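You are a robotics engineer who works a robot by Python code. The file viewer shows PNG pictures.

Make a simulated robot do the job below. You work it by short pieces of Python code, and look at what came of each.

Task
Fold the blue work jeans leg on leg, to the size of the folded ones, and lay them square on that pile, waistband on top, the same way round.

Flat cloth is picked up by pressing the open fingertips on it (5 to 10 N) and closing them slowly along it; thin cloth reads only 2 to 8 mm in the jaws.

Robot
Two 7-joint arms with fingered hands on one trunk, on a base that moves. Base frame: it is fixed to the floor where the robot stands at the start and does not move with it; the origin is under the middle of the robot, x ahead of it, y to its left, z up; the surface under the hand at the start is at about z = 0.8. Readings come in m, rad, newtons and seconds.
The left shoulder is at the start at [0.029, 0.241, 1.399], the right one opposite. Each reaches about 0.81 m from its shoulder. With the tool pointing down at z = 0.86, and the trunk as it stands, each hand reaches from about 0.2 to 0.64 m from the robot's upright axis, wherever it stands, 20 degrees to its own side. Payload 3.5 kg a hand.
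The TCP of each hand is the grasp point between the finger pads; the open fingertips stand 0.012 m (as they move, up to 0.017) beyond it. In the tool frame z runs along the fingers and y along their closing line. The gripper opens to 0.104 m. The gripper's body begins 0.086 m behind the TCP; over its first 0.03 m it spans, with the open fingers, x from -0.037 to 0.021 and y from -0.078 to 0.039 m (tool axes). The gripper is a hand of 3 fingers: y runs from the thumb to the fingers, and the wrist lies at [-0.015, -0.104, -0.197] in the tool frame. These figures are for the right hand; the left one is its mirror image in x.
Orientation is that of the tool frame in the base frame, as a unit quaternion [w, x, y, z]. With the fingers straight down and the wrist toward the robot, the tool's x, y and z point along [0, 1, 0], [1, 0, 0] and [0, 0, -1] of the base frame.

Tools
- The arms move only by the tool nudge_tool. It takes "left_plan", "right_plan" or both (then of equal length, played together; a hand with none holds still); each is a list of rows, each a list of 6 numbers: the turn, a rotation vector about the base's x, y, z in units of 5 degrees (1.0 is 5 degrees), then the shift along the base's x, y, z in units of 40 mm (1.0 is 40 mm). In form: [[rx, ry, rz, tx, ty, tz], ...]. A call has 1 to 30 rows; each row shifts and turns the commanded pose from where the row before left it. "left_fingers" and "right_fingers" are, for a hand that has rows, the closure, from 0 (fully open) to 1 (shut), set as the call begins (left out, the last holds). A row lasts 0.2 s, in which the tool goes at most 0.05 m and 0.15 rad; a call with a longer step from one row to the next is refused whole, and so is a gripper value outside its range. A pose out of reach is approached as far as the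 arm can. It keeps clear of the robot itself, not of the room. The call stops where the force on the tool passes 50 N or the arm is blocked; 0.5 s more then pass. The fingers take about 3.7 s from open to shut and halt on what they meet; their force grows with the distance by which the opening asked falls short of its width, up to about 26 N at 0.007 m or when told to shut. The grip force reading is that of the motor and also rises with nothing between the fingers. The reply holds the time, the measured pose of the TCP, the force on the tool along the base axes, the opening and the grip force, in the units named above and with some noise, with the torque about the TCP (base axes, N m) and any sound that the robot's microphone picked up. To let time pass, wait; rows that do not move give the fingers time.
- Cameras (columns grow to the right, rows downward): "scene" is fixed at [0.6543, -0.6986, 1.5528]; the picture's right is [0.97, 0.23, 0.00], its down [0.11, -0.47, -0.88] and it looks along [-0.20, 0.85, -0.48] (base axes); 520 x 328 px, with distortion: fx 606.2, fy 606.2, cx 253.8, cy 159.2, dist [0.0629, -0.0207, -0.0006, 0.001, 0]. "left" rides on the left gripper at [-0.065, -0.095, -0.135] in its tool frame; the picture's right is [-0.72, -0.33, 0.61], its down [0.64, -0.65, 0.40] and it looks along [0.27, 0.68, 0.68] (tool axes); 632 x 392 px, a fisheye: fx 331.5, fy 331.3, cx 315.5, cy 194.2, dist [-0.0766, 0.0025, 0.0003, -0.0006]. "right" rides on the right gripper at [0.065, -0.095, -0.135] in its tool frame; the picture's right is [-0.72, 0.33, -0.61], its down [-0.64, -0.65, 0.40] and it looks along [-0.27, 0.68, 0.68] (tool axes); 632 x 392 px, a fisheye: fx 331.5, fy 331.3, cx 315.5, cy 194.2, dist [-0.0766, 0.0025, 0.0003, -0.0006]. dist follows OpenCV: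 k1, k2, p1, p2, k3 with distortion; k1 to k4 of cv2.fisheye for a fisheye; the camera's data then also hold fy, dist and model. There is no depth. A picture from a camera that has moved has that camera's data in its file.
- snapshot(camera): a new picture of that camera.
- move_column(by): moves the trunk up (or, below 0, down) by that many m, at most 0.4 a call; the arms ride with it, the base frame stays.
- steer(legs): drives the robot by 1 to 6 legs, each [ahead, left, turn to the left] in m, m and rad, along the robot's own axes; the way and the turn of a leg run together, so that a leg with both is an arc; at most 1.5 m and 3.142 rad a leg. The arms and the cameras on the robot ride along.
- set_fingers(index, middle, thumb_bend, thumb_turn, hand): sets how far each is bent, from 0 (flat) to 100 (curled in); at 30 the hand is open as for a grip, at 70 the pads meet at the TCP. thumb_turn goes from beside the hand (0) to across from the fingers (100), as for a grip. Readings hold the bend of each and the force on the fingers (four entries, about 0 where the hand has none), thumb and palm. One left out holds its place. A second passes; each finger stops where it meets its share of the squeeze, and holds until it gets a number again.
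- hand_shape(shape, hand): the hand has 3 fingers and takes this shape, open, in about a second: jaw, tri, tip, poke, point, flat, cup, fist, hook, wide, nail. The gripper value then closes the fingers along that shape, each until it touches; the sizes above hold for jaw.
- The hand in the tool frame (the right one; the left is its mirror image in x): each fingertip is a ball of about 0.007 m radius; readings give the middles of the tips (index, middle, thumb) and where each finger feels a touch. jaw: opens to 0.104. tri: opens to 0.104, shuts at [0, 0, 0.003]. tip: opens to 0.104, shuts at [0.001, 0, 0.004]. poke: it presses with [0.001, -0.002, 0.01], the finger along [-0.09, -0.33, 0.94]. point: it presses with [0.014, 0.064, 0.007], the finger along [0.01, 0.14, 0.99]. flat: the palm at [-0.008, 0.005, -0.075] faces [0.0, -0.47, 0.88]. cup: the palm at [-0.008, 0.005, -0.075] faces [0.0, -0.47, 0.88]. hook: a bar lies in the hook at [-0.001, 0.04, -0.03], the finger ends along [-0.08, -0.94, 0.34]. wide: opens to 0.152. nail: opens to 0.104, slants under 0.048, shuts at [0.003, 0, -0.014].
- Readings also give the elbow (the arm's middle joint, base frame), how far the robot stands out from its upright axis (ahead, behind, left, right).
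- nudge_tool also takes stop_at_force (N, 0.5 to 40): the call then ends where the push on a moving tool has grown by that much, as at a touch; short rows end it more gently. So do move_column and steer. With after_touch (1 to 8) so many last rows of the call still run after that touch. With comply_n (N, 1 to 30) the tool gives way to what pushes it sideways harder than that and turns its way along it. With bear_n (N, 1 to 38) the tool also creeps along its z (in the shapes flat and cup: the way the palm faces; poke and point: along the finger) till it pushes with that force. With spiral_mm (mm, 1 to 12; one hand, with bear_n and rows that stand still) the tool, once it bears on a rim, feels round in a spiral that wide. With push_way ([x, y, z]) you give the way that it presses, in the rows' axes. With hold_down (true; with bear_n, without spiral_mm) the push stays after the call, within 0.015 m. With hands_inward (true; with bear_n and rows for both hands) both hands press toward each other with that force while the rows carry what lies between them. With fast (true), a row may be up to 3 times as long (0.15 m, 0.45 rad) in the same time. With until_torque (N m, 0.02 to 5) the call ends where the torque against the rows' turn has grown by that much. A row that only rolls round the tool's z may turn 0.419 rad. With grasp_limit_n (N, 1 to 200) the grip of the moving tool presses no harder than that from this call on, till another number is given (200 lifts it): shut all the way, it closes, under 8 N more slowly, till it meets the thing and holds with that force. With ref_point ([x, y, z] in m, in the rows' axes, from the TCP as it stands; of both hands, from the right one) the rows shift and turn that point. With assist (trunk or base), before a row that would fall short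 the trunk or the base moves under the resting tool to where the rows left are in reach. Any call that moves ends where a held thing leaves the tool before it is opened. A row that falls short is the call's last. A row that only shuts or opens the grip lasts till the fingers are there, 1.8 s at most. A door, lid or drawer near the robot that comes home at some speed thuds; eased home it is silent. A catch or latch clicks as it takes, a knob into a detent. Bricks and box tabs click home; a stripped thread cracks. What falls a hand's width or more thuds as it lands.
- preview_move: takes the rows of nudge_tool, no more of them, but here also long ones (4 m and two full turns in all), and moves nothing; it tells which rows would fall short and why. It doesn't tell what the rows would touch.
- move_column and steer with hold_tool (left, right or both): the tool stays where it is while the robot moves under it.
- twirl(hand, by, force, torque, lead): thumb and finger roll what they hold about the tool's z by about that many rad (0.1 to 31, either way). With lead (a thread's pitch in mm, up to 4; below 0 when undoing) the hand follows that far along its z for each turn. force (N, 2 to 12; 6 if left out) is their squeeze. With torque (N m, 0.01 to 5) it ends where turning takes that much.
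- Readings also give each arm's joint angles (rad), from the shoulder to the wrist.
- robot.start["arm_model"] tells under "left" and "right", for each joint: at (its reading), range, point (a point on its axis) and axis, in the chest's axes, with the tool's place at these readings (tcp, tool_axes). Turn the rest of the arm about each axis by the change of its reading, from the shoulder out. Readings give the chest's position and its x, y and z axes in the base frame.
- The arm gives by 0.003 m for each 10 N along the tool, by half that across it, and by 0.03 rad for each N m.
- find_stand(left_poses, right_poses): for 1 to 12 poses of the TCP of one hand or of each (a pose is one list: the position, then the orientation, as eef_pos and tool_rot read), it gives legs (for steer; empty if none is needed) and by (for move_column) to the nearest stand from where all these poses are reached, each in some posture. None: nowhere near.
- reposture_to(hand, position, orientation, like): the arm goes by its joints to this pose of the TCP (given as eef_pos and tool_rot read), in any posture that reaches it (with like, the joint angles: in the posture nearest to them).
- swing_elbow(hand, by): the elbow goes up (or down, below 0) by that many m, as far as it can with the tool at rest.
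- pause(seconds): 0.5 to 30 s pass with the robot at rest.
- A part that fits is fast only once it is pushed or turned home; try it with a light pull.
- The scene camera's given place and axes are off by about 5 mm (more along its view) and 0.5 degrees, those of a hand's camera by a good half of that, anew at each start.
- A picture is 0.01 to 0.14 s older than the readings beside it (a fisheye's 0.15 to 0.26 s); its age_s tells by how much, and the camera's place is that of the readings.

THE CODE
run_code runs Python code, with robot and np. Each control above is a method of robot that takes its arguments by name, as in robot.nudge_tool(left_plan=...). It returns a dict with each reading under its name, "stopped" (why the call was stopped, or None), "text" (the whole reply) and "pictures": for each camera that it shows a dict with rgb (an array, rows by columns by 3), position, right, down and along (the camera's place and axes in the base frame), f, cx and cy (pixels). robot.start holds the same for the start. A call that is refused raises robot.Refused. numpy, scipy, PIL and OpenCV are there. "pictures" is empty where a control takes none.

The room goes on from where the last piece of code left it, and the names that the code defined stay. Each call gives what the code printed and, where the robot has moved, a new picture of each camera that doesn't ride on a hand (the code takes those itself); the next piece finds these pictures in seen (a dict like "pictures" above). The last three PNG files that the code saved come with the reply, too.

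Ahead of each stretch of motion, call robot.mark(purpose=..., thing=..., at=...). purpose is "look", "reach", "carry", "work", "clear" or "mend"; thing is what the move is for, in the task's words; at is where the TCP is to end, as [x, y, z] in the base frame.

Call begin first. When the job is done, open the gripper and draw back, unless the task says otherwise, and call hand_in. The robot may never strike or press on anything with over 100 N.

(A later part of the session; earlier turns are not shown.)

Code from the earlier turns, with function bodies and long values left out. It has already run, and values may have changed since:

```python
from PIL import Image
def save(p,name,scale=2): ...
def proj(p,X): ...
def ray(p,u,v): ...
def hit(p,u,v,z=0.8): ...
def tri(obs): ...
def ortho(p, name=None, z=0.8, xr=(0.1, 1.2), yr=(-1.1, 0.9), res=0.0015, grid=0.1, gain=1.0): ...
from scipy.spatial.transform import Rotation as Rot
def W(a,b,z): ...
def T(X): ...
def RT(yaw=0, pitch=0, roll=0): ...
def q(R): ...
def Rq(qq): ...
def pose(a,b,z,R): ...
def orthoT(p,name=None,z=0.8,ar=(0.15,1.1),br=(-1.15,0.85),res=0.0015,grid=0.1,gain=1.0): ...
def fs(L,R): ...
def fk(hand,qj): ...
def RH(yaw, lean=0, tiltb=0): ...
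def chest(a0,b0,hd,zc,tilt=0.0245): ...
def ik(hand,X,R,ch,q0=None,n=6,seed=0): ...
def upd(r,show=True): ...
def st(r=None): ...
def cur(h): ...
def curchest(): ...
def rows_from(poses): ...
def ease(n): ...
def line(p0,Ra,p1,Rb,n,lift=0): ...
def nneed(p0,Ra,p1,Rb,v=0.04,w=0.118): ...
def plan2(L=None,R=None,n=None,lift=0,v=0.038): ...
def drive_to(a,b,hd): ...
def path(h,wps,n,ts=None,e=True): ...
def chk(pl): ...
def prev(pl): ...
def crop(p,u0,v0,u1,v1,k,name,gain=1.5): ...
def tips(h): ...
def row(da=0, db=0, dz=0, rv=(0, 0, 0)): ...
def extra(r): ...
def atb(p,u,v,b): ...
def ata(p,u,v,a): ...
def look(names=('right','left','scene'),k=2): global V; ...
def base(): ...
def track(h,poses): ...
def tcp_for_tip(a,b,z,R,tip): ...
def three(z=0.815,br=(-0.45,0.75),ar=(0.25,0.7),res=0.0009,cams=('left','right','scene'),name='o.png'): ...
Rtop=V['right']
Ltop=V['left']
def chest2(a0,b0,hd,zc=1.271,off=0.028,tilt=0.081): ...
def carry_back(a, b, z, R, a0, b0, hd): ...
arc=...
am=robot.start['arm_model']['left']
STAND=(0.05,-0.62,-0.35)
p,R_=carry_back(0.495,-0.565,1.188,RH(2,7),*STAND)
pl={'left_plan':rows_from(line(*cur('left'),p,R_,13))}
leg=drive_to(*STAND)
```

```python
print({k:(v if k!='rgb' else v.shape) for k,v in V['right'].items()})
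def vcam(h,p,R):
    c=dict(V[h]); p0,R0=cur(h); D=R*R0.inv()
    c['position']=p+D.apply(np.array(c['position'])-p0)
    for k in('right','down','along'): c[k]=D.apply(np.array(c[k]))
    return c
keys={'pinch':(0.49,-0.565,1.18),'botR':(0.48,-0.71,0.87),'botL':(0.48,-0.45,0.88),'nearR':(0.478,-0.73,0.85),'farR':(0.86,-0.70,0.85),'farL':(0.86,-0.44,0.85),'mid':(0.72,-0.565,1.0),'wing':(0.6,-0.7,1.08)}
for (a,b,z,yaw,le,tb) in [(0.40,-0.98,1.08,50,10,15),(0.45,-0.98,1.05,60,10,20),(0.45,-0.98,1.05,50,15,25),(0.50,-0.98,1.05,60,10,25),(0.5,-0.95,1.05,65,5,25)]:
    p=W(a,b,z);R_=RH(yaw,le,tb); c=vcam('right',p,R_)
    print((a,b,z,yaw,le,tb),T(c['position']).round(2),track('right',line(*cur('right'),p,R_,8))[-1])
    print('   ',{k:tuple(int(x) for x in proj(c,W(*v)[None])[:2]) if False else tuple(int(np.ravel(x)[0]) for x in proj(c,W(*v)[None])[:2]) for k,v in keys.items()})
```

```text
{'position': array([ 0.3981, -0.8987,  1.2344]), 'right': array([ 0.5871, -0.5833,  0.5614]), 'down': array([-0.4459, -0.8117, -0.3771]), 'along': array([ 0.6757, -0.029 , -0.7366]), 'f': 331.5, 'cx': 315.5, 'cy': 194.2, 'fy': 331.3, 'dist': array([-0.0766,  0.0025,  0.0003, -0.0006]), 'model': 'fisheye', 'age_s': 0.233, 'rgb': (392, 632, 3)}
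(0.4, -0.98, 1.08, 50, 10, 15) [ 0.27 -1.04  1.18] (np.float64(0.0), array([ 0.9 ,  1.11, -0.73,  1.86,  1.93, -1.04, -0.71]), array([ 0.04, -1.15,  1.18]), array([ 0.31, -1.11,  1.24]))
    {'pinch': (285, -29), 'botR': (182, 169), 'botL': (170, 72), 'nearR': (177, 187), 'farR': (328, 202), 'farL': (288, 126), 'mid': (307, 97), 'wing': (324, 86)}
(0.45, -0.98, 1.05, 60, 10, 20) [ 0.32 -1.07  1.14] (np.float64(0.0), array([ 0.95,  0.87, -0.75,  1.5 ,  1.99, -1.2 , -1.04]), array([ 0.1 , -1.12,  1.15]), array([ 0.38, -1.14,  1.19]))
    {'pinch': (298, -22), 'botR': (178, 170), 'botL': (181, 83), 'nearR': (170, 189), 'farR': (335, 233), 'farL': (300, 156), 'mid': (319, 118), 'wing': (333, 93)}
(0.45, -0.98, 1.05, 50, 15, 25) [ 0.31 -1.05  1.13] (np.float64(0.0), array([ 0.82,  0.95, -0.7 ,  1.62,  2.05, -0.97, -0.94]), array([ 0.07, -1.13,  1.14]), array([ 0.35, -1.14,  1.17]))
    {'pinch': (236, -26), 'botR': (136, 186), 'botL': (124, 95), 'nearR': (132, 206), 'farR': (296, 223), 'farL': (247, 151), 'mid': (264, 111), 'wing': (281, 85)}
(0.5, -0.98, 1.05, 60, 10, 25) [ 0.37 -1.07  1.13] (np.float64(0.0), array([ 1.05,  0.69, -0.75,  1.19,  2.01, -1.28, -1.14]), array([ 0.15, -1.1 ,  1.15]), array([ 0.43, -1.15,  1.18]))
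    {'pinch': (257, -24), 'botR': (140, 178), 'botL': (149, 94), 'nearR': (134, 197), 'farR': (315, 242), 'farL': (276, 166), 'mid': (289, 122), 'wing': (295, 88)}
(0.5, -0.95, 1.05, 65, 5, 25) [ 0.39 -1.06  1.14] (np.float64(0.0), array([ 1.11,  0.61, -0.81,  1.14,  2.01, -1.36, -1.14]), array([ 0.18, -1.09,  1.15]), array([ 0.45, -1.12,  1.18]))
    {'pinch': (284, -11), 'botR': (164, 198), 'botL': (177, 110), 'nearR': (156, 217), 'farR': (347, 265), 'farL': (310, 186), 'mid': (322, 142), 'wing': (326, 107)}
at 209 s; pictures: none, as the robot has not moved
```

```python
Rold=V['right']; Lold=V['left']
p=W(0.45,-0.97,1.07);R_=RH(60,10,24)
pl=plan2(R=(p,R_),n=10)
if prev(pl):
    robot.mark(purpose='look',thing='the pile and the hanging jeans',at=[float(x) for x in p])
    r=upd(robot.nudge_tool(**pl))
    look(names=('right',),k=3)
    crop(V['right'],80,0,400,280,4,'c.png',1.5)
    orthoT(V['right'],'o.png',z=0.85,br=(-0.9,-0.3),ar=(0.3,0.95),res=0.0008,grid=0.05,gain=1.4)
```

```text
right_plan 10 max step 0.023 m 0.128 rad
every row is in reach
t 214.7 stopped: None
  left abz [ 0.4948 -0.5661  1.1877] z_t [ 0.12 -0.   -0.99] y_t [0.99 0.03 0.12] F [-0.1  0.5 -6.5] w 0.0047 ff 26.2 q [ 1.8   0.82 -1.29  2.42  1.18 -2.01  1.79] elb [ 0.46 -0.3   1.31]
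  right abz [ 0.4501 -0.9699  1.07  ] z_t [ 0.17  0.4  -0.9 ] y_t [0.49 0.76 0.43] F [-0.2 -1.   0.1] w 0.0304 ff 0.0 q [ 0.95  0.86 -0.72  1.51  2.04 -1.21 -1.  ] elb [ 0.1  -1.12  1.15]
  base ab [ 0.046 -0.614] hd -0.35 chest [ 0.076 -0.628  1.271] [ 0.081 -0.01   0.997] [-0.365, 0.389]
at 215 s; pictures: scene, r.png, c.png, o.png
```

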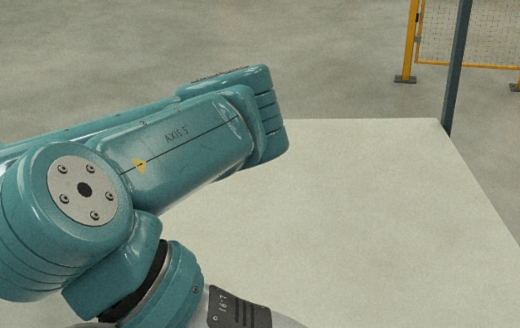

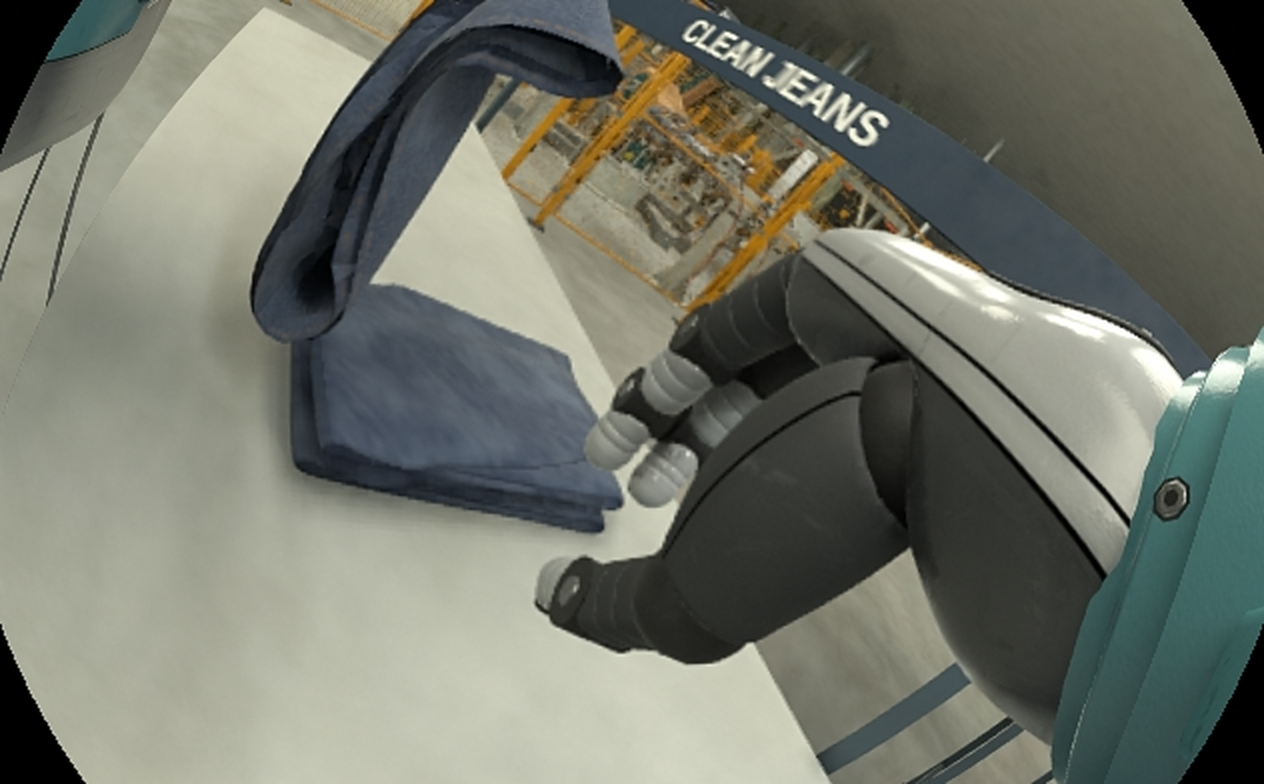

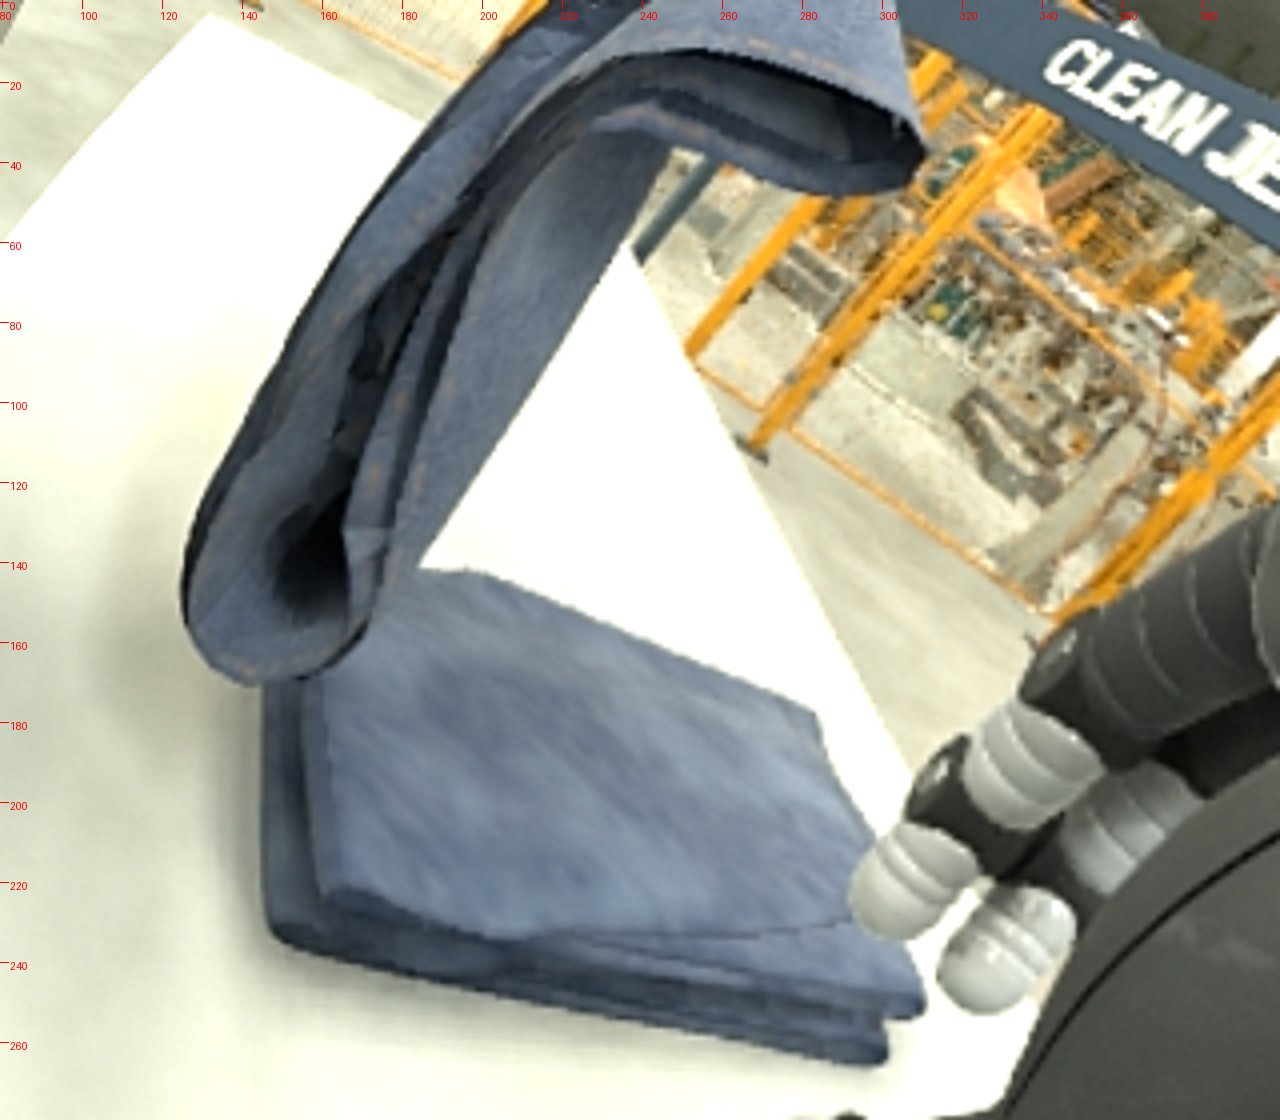

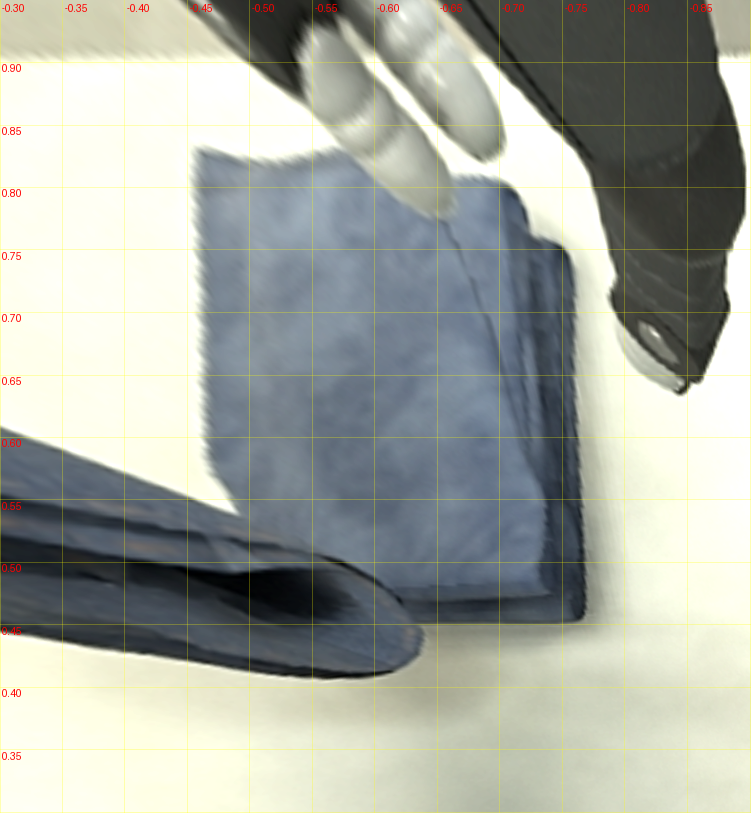

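```python
Rn=V['right']
crop(Rold,70,0,280,100,6,'c0.png',1.6)
print('near R top',tri([(Rold,152.5,66),(Rn,160,223)]))
print('far R top',tri([(Rold,259,7),(Rn,310.5,250)]))
print('near R bottom',tri([(Rold,147,77),(Rn,148,234)]))
print('loop bottom',tri([(Rold,107,47),(Rn,142,170)]))
for z in (0.83,0.84,0.85): print(z,hit(Rn,283,177,z),hit(Rn,160,223,z),hit(Rn,310,249,z))
for bb in (-0.68,-0.70,-0.72): print(bb,atb(Rn,142,171,bb),atb(Rn,310,38,bb),atb(Rn,125,148,bb),atb(Rn,173,150,bb))
Is=[np.array(orthoT(p_,z=0.84,br=(-0.8,-0.38),ar=(0.4,0.92),res=0.001,grid=0.05,gain=1.5)) for p_ in (Rtop,Ltop,Rn)]
Image.fromarray(np.hstack(Is)).save('o.png')
```

```text
near R top (array([ 0.63764125, -0.58776397,  0.83224601]), [0.0018226294280134548, 0.0018233640749768343])
far R top (array([ 0.9471127 , -0.49533559,  0.84764248]), [0.0019758326307532485, 0.001976944844952437])
near R bottom (array([ 0.62966473, -0.59186073,  0.80772715]), [0.004535871672115952, 0.004536381803002374])
loop bottom (array([ 0.57634172, -0.51425727,  0.84443456]), [0.004445596902654762, 0.004446101636291891])
0.83 [ 0.93564084 -0.2078659   0.83      ] [ 0.63703353 -0.58765304  0.83      ] [ 0.96555915 -0.46936484  0.83      ]
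0.84 [ 0.92406679 -0.23097868  0.84      ] [ 0.63465022 -0.59907646  0.84      ] [ 0.95306426 -0.48442902  0.84      ]
0.85 [ 0.91249275 -0.25409145  0.85      ] [ 0.63226692 -0.61049988  0.85      ] [ 0.94056936 -0.4994932   0.85      ]
-0.68 [ 0.43329782 -0.68        0.88065303] [ 0.52220991 -0.68        1.15898403] [ 0.39365598 -0.68        0.90617741] [ 0.4598559  -0.68        0.93208624]
-0.7 [ 0.42763106 -0.7         0.89503209] [ 0.51188139 -0.7         1.1587699 ] [ 0.39006768 -0.7         0.9192182 ] [ 0.45279667 -0.7         0.9437686 ]
-0.72 [ 0.4219643  -0.72        0.90941115] [ 0.50155288 -0.72        1.15855577] [ 0.38647938 -0.72        0.93225899] [ 0.44573744 -0.72        0.95545096]
at 215 s; pictures: c0.png, o.png
```

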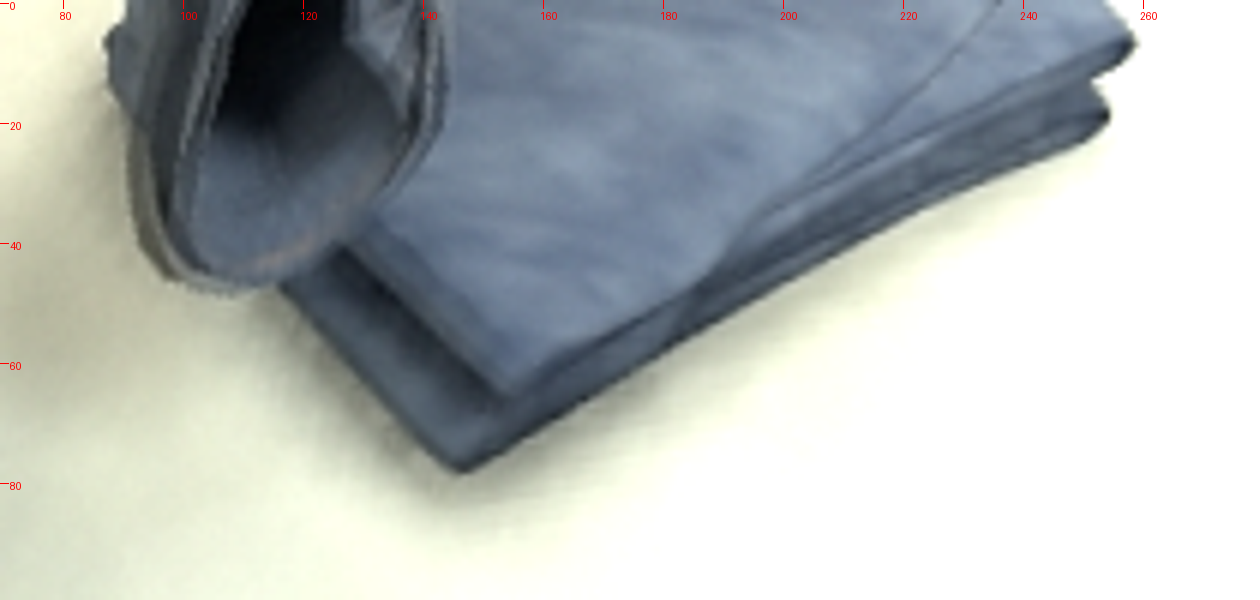

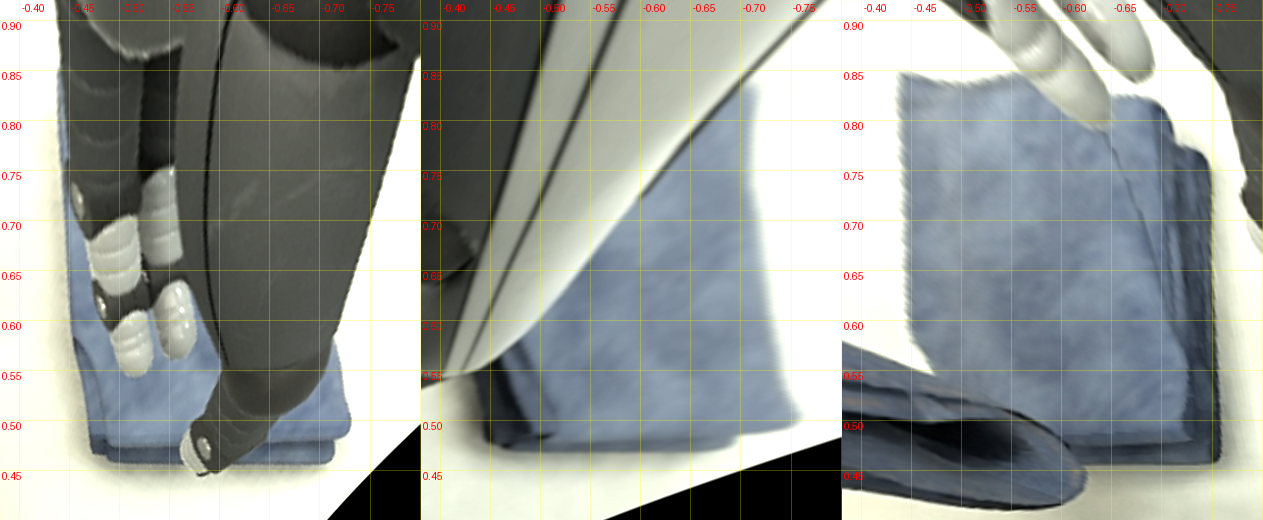

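```python
print(am['range'])
def moved_cam(c,b_old,b_new):
    c=dict(c); D=Rot.from_euler('z',b_new[2]-b_old[2])
    c['position']=W(b_new[0],b_new[1],0)+D.apply(np.array(c['position'])-W(b_old[0],b_old[1],0))
    for k in('right','down','along'): c[k]=D.apply(np.array(c[k]))
    return c
Sv=moved_cam(V['scene'],(0.016,-0.228,-0.01),base())
print(T(Sv['position']),T(Rn['position']),T(Rold['position']),T(V['left']['position']))
def curve_match(c1,pts1,c2,pts2):
    P=np.array(pts2,float); t=np.linspace(0,len(P)-1,200); Q=np.c_[np.interp(t,range(len(P)),P[:,0]),np.interp(t,range(len(P)),P[:,1])]
    for u,v in pts1:
        best=min(((sum(e),X) for X,e in (tri([(c1,u,v),(c2,*q)]) for q in Q)),key=lambda x:x[0])
        print('  ',(u,v),T(best[1]).round(3),round(best[0],4))
print('left edge'); curve_match(Rn,[(245,42),(225,78),(205,110),(186,140)],Sv,[(224,150),(224,200),(224,240),(222.5,280),(219,315),(214,335)])
print('right edge bottom layer'); curve_match(Rn,[(232,31),(205,56),(192,95),(180,130)],Sv,[(222,197),(195,205),(184,212),(187,240),(193,272),(205,300),(213,318)])
print('wing tip',T(tri([(Rn,310,38),(Sv,258,177)])[0]),tri([(Rn,310,38),(Sv,258,177)])[1])
for bb in (-0.43,-0.46,-0.49): print(bb,atb(Rn,245,42,bb).round(3),atb(Rn,186,140,bb).round(3),atb(Sv,224,240,bb).round(3),atb(Sv,219,315,bb).round(3))
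for bb in (-0.67,-0.70,-0.73): print(bb,atb(Rn,192,95,bb).round(3),atb(Rn,180,130,bb).round(3),atb(Sv,187,240,bb).round(3),atb(Sv,205,300,bb).round(3))
```

```text
[[-1.15192, 2.96706], [-0.40143, 2.56563], [-2.56563, 2.56563], [0.03491, 2.51327], [-2.86234, 2.86234], [-2.00713, 2.00713], [-3.00197, 3.00197]]
[ 0.28020587 -1.33524178  1.5528    ] [ 0.32521757 -1.06145331  1.1549    ] [ 0.18176731 -0.96597409  1.2344    ] [ 0.38562225 -0.6334134   1.3108    ]
left edge
   (245, 42) [ 0.528 -0.48   1.082] 0.0049
   (225, 78) [ 0.485 -0.625  1.041] 0.0001
   (205, 110) [ 0.455 -0.716  1.019] 0.0001
   (186, 140) [ 0.435 -0.765  1.   ] 0.0025
right edge bottom layer
   (232, 31) [ 0.391 -0.83   1.128] 0.0002
   (205, 56) [ 0.404 -0.761  1.086] 0.0001
   (192, 95) [ 0.412 -0.775  1.051] 0.0
   (180, 130) [ 0.423 -0.768  1.008] 0.0001
wing tip [ 0.50872956 -0.7056552   1.15880186] [0.00022580637552966135, 0.00022987536028251147]
-0.43 [ 0.542 -0.43   1.076] [ 0.563 -0.43   0.823] [ 0.54  -0.43   0.861] [ 0.525 -0.43   0.677]
-0.46 [ 0.532 -0.46   1.08 ] [ 0.552 -0.46   0.839] [ 0.531 -0.46   0.884] [ 0.517 -0.46   0.706]
-0.49 [ 0.522 -0.49   1.084] [ 0.54  -0.49   0.854] [ 0.523 -0.49   0.907] [ 0.509 -0.49   0.735]
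-0.67 [ 0.444 -0.67   1.012] [ 0.456 -0.67   0.959] [ 0.419 -0.67   1.057] [ 0.44  -0.67   0.944]
-0.7 [ 0.434 -0.7    1.023] [ 0.446 -0.7    0.974] [ 0.412 -0.7    1.079] [ 0.432 -0.7    0.972]
-0.73 [ 0.425 -0.73   1.034] [ 0.436 -0.73   0.989] [ 0.406 -0.73   1.102] [ 0.425 -0.73   0.999]
at 215 s; pictures: none, as the robot has not moved
```

```python
wps=[(W(0.493,-0.565,1.165),RH(24,5)),(W(0.50,-0.563,1.135),RH(25,5)),(W(0.535,-0.562,1.108),RH(24,6))]
ps=path('left',wps,16,ts=[0,0.5,0.75,1])
pl={'left_plan':rows_from(ps)}
print(track('left',ps)[-1])
if prev(pl):
    robot.mark(purpose='carry',thing='folded blue work jeans onto the pile',at=[float(x) for x in W(0.78,-0.565,0.875)])
    r=upd(robot.nudge_tool(**pl))
    look(names=('left',),k=3)
    crop(V['right'],80,0,400,280,4,'c.png',1.5)
    three(z=0.85,br=(-0.85,-0.35),ar=(0.35,0.9),res=0.001,cams=('left','right'))
```

```text
(np.float64(0.0), array([ 1.94,  0.74, -1.79,  2.27,  1.12, -1.86,  2.23]), array([ 0.46, -0.32,  1.33]), array([ 0.41, -0.59,  1.29]))
left_plan 16 max step 0.011 m 0.060 rad
every row is in reach
t 218.3 stopped: None
  left abz [ 0.5356 -0.5618  1.1073] z_t [ 0.11  0.   -0.99] y_t [0.91 0.41 0.1 ] F [-0.3  0.1 -5.5] w 0.0043 ff 26.1 q [ 2.07  0.71 -1.94  2.27  1.17 -1.76  2.28] elb [ 0.45 -0.32  1.36]
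  right abz [ 0.4501 -0.97    1.0698] z_t [ 0.17  0.4  -0.9 ] y_t [0.49 0.75 0.43] F [-0.6 -0.2 -0.2] w 0.0304 ff 0.1 q [ 0.95  0.86 -0.71  1.51  2.04 -1.21 -1.  ] elb [ 0.1  -1.12  1.15]
  base ab [ 0.046 -0.614] hd -0.35 chest [ 0.076 -0.628  1.271] [ 0.081 -0.01   0.997] [-0.365, 0.389]
at 219 s; pictures: scene, l.png, c.png, o.png
```

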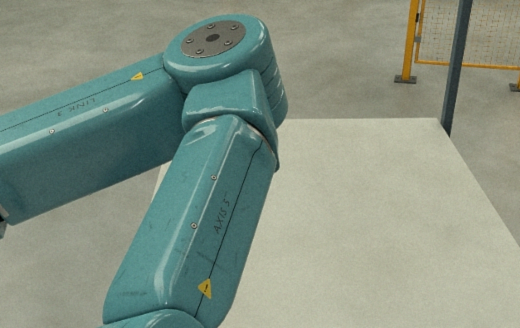

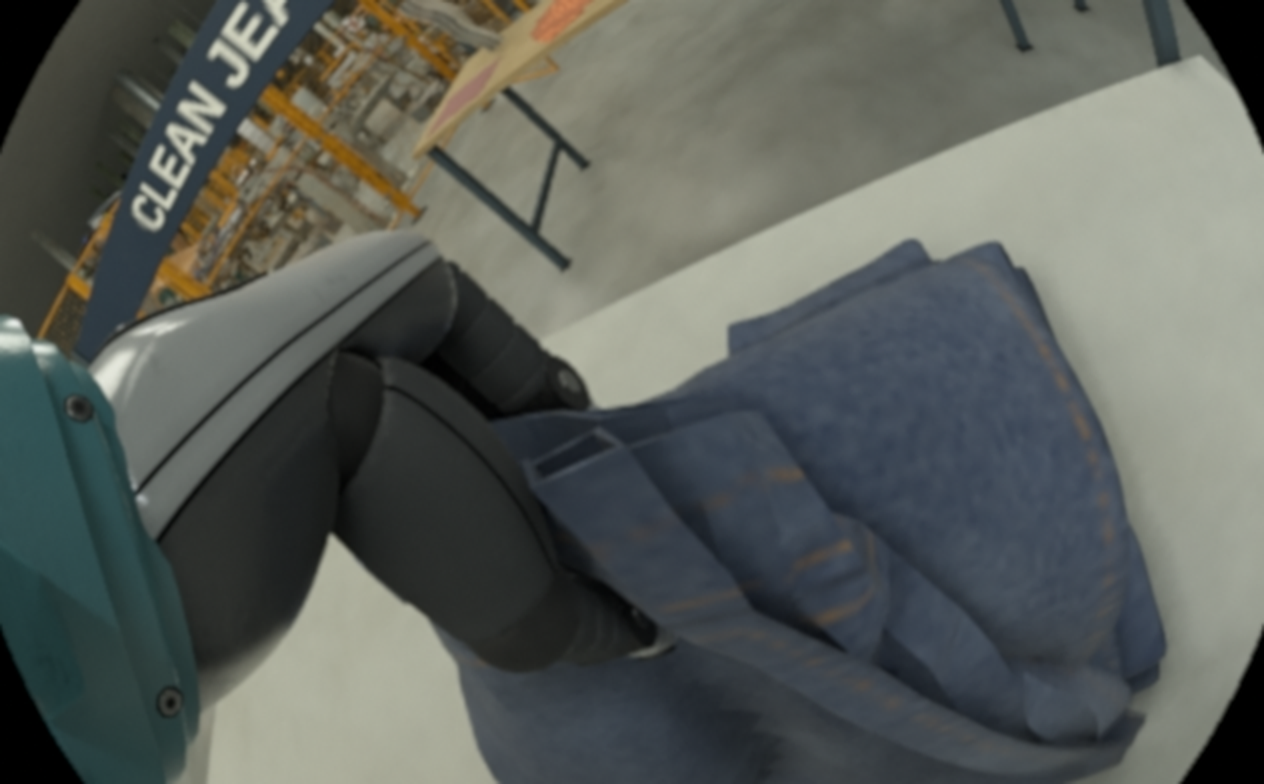

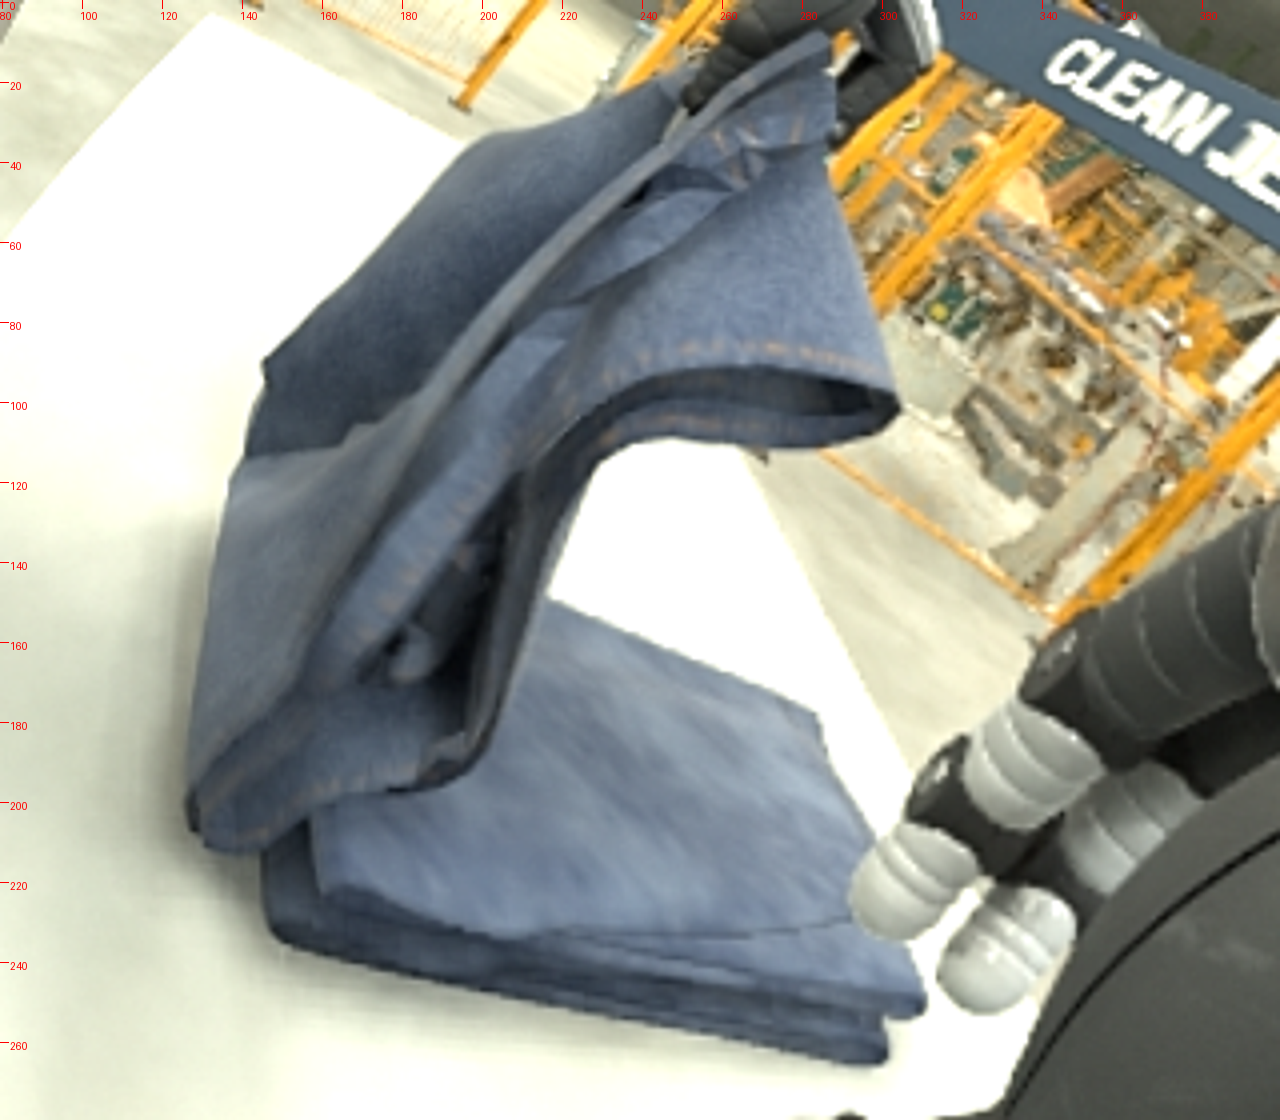

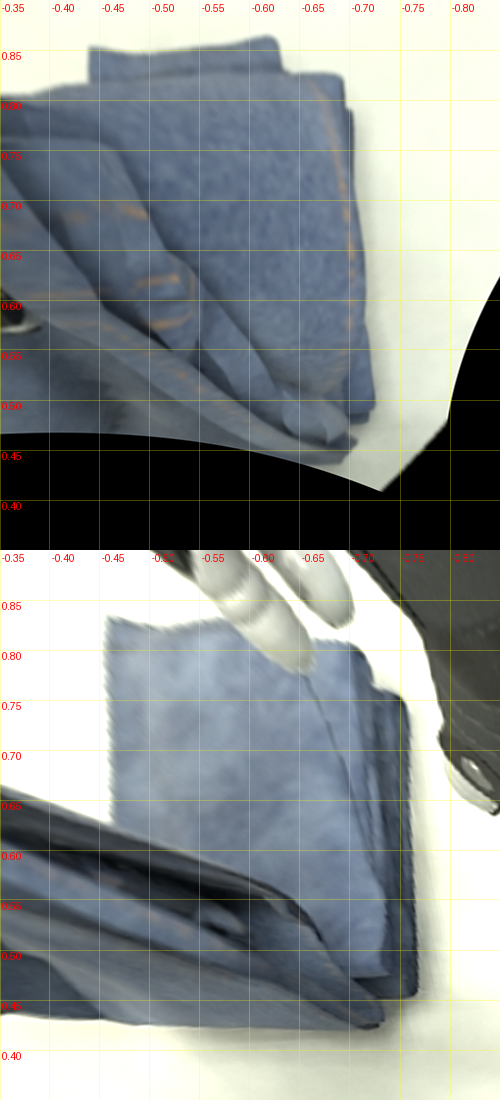

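```python
Rt1=V['right']; Lt1=V['left']
wps=[(W(0.512,-0.575,1.152),RH(24,5)),(W(0.503,-0.598,1.158),RH(24,5)),(W(0.505,-0.600,1.135),RH(24,5)),(W(0.548,-0.597,1.105),RH(23,6))]
ps=path('left',wps,20,ts=[0,0.25,0.5,0.72,1])
pl={'left_plan':rows_from(ps)}
if prev(pl):
    r=upd(robot.nudge_tool(**pl))
    look(names=('left',),k=3)
    crop(V['right'],80,0,400,280,4,'c.png',1.5)
    three(z=0.843,br=(-0.85,-0.35),ar=(0.35,0.9),res=0.001,cams=('left','right'))
```

```text
left_plan 20 max step 0.010 m 0.005 rad
every row is in reach
t 224.5 stopped: None
  left abz [ 0.5469 -0.5972  1.1052] z_t [ 0.1  -0.   -0.99] y_t [0.91 0.39 0.09] F [-0.9  0.3 -5.5] w 0.0043 ff 26.4 q [ 2.13  0.57 -2.03  2.14  1.22 -1.65  2.3 ] elb [ 0.45 -0.36  1.38]
  right abz [ 0.4499 -0.9701  1.0698] z_t [ 0.17  0.4  -0.9 ] y_t [0.49 0.75 0.43] F [-0.3 -0.3  0.2] w 0.0304 ff 0.0 q [ 0.95  0.86 -0.71  1.51  2.04 -1.21 -1.  ] elb [ 0.1  -1.12  1.15]
  base ab [ 0.046 -0.614] hd -0.35 chest [ 0.076 -0.628  1.272] [ 0.08  -0.01   0.997] [-0.365, 0.389]
at 225 s; pictures: scene, l.png, c.png, o.png
```

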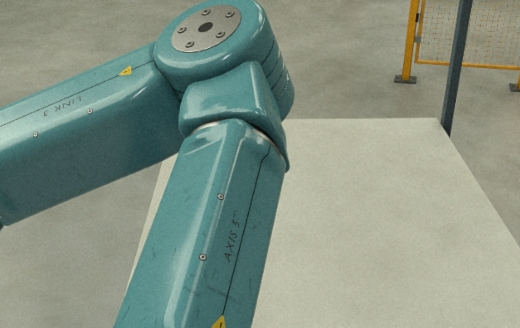

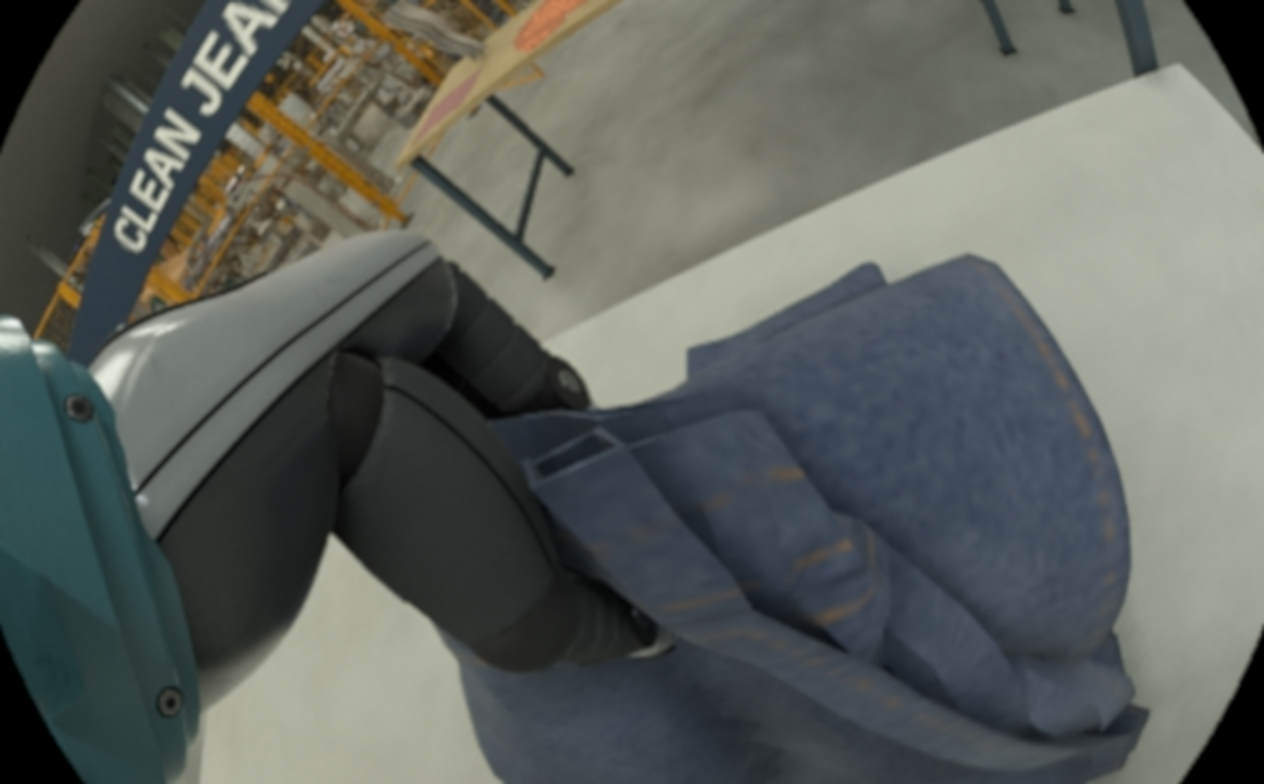

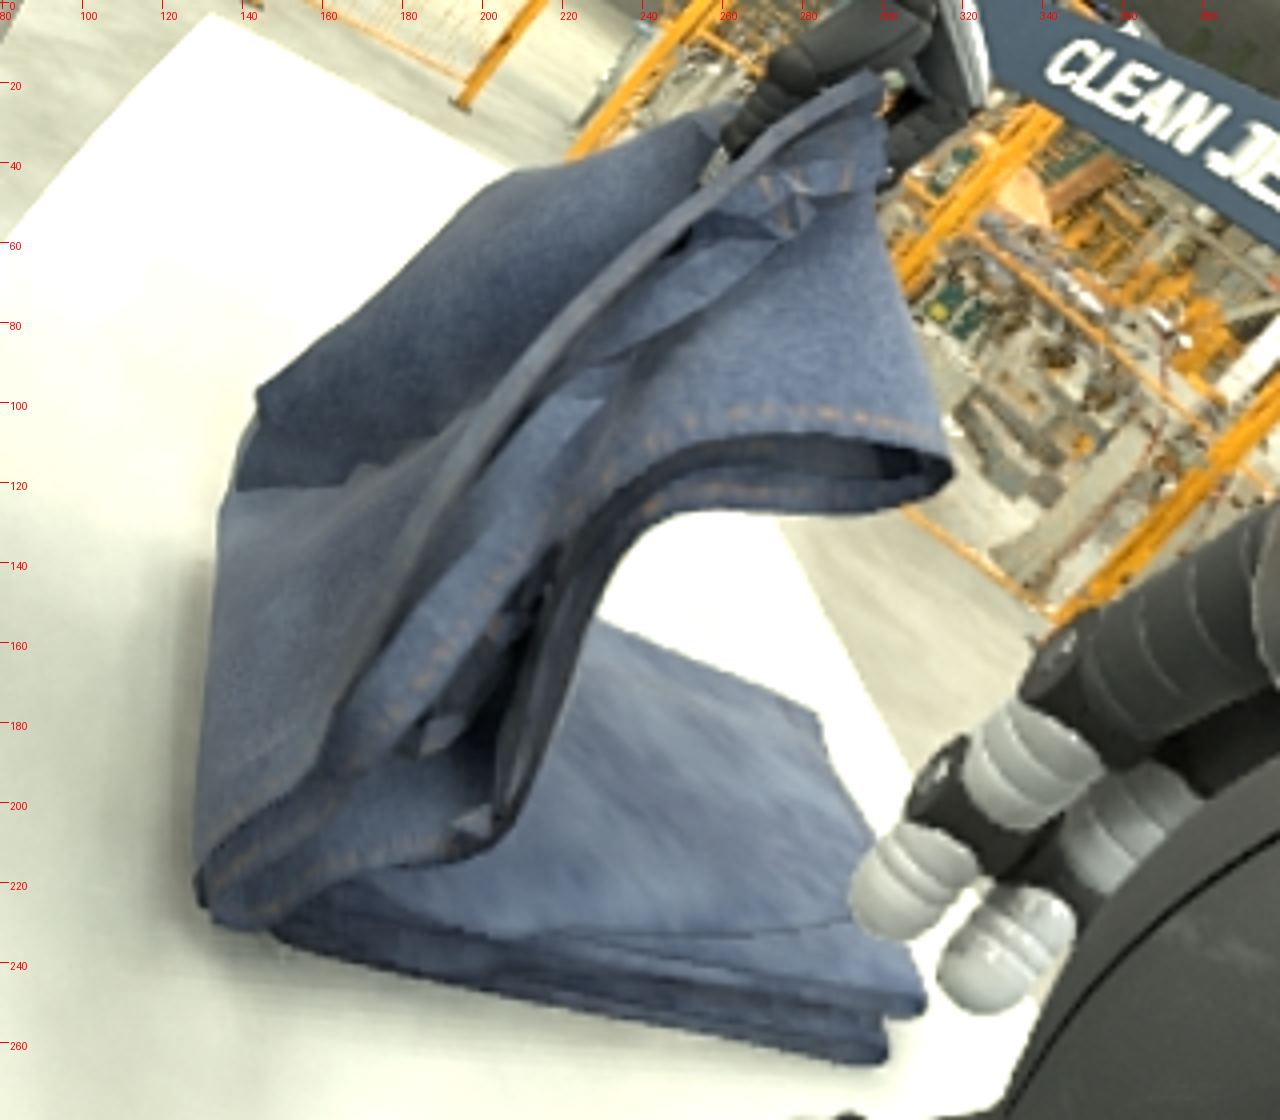

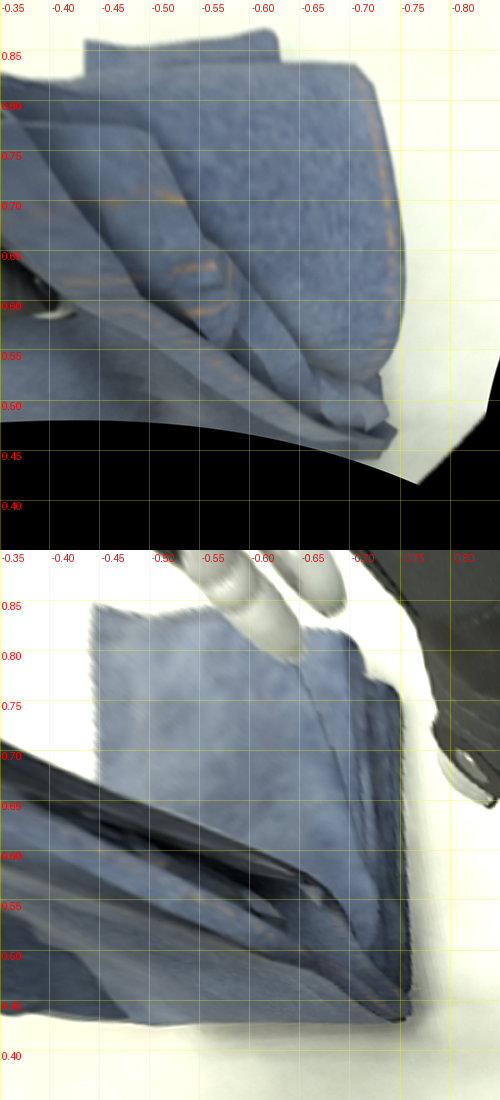

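```python
wps=[(W(0.625,-0.590,1.062),RH(21,9)),(W(0.715,-0.580,0.995),RH(17,14))]
ps=path('left',wps,14)
pl={'left_plan':rows_from(ps)}
if prev(pl):
    r=upd(robot.nudge_tool(**pl))
    look(names=('left',),k=3)
    crop(V['right'],80,20,400,280,4,'c.png',1.5)
    three(z=0.85,br=(-0.85,-0.35),ar=(0.35,0.95),res=0.001,cams=('left','right'))
    print(tips('left'))
```

```text
left_plan 14 max step 0.018 m 0.018 rad
every row is in reach
t 228.6 stopped: None
  left abz [ 0.7151 -0.5802  0.9953] z_t [ 0.24  0.   -0.97] y_t [0.93 0.29 0.23] F [-2.   0.5 -5.3] w 0.0043 ff 26.5 q [ 1.81  0.57 -2.17  1.61  0.74 -1.24  2.06] elb [ 0.48 -0.37  1.3 ]
  right abz [ 0.4499 -0.9701  1.0698] z_t [ 0.17  0.4  -0.9 ] y_t [0.49 0.75 0.43] F [ 0.  -0.4 -0.1] w 0.0304 ff 0.0 q [ 0.95  0.86 -0.72  1.51  2.04 -1.21 -1.  ] elb [ 0.1  -1.12  1.15]
  base ab [ 0.046 -0.614] hd -0.35 chest [ 0.076 -0.628  1.271] [ 0.081 -0.01   0.997] [-0.365, 0.389]
[[ 0.71200235 -0.58715281  0.99376778]
 [ 0.71342114 -0.57046511  0.9915912 ]
 [ 0.68320714 -0.58004861  0.98653547]]
at 229 s; pictures: scene, l.png, c.png, o.png
```

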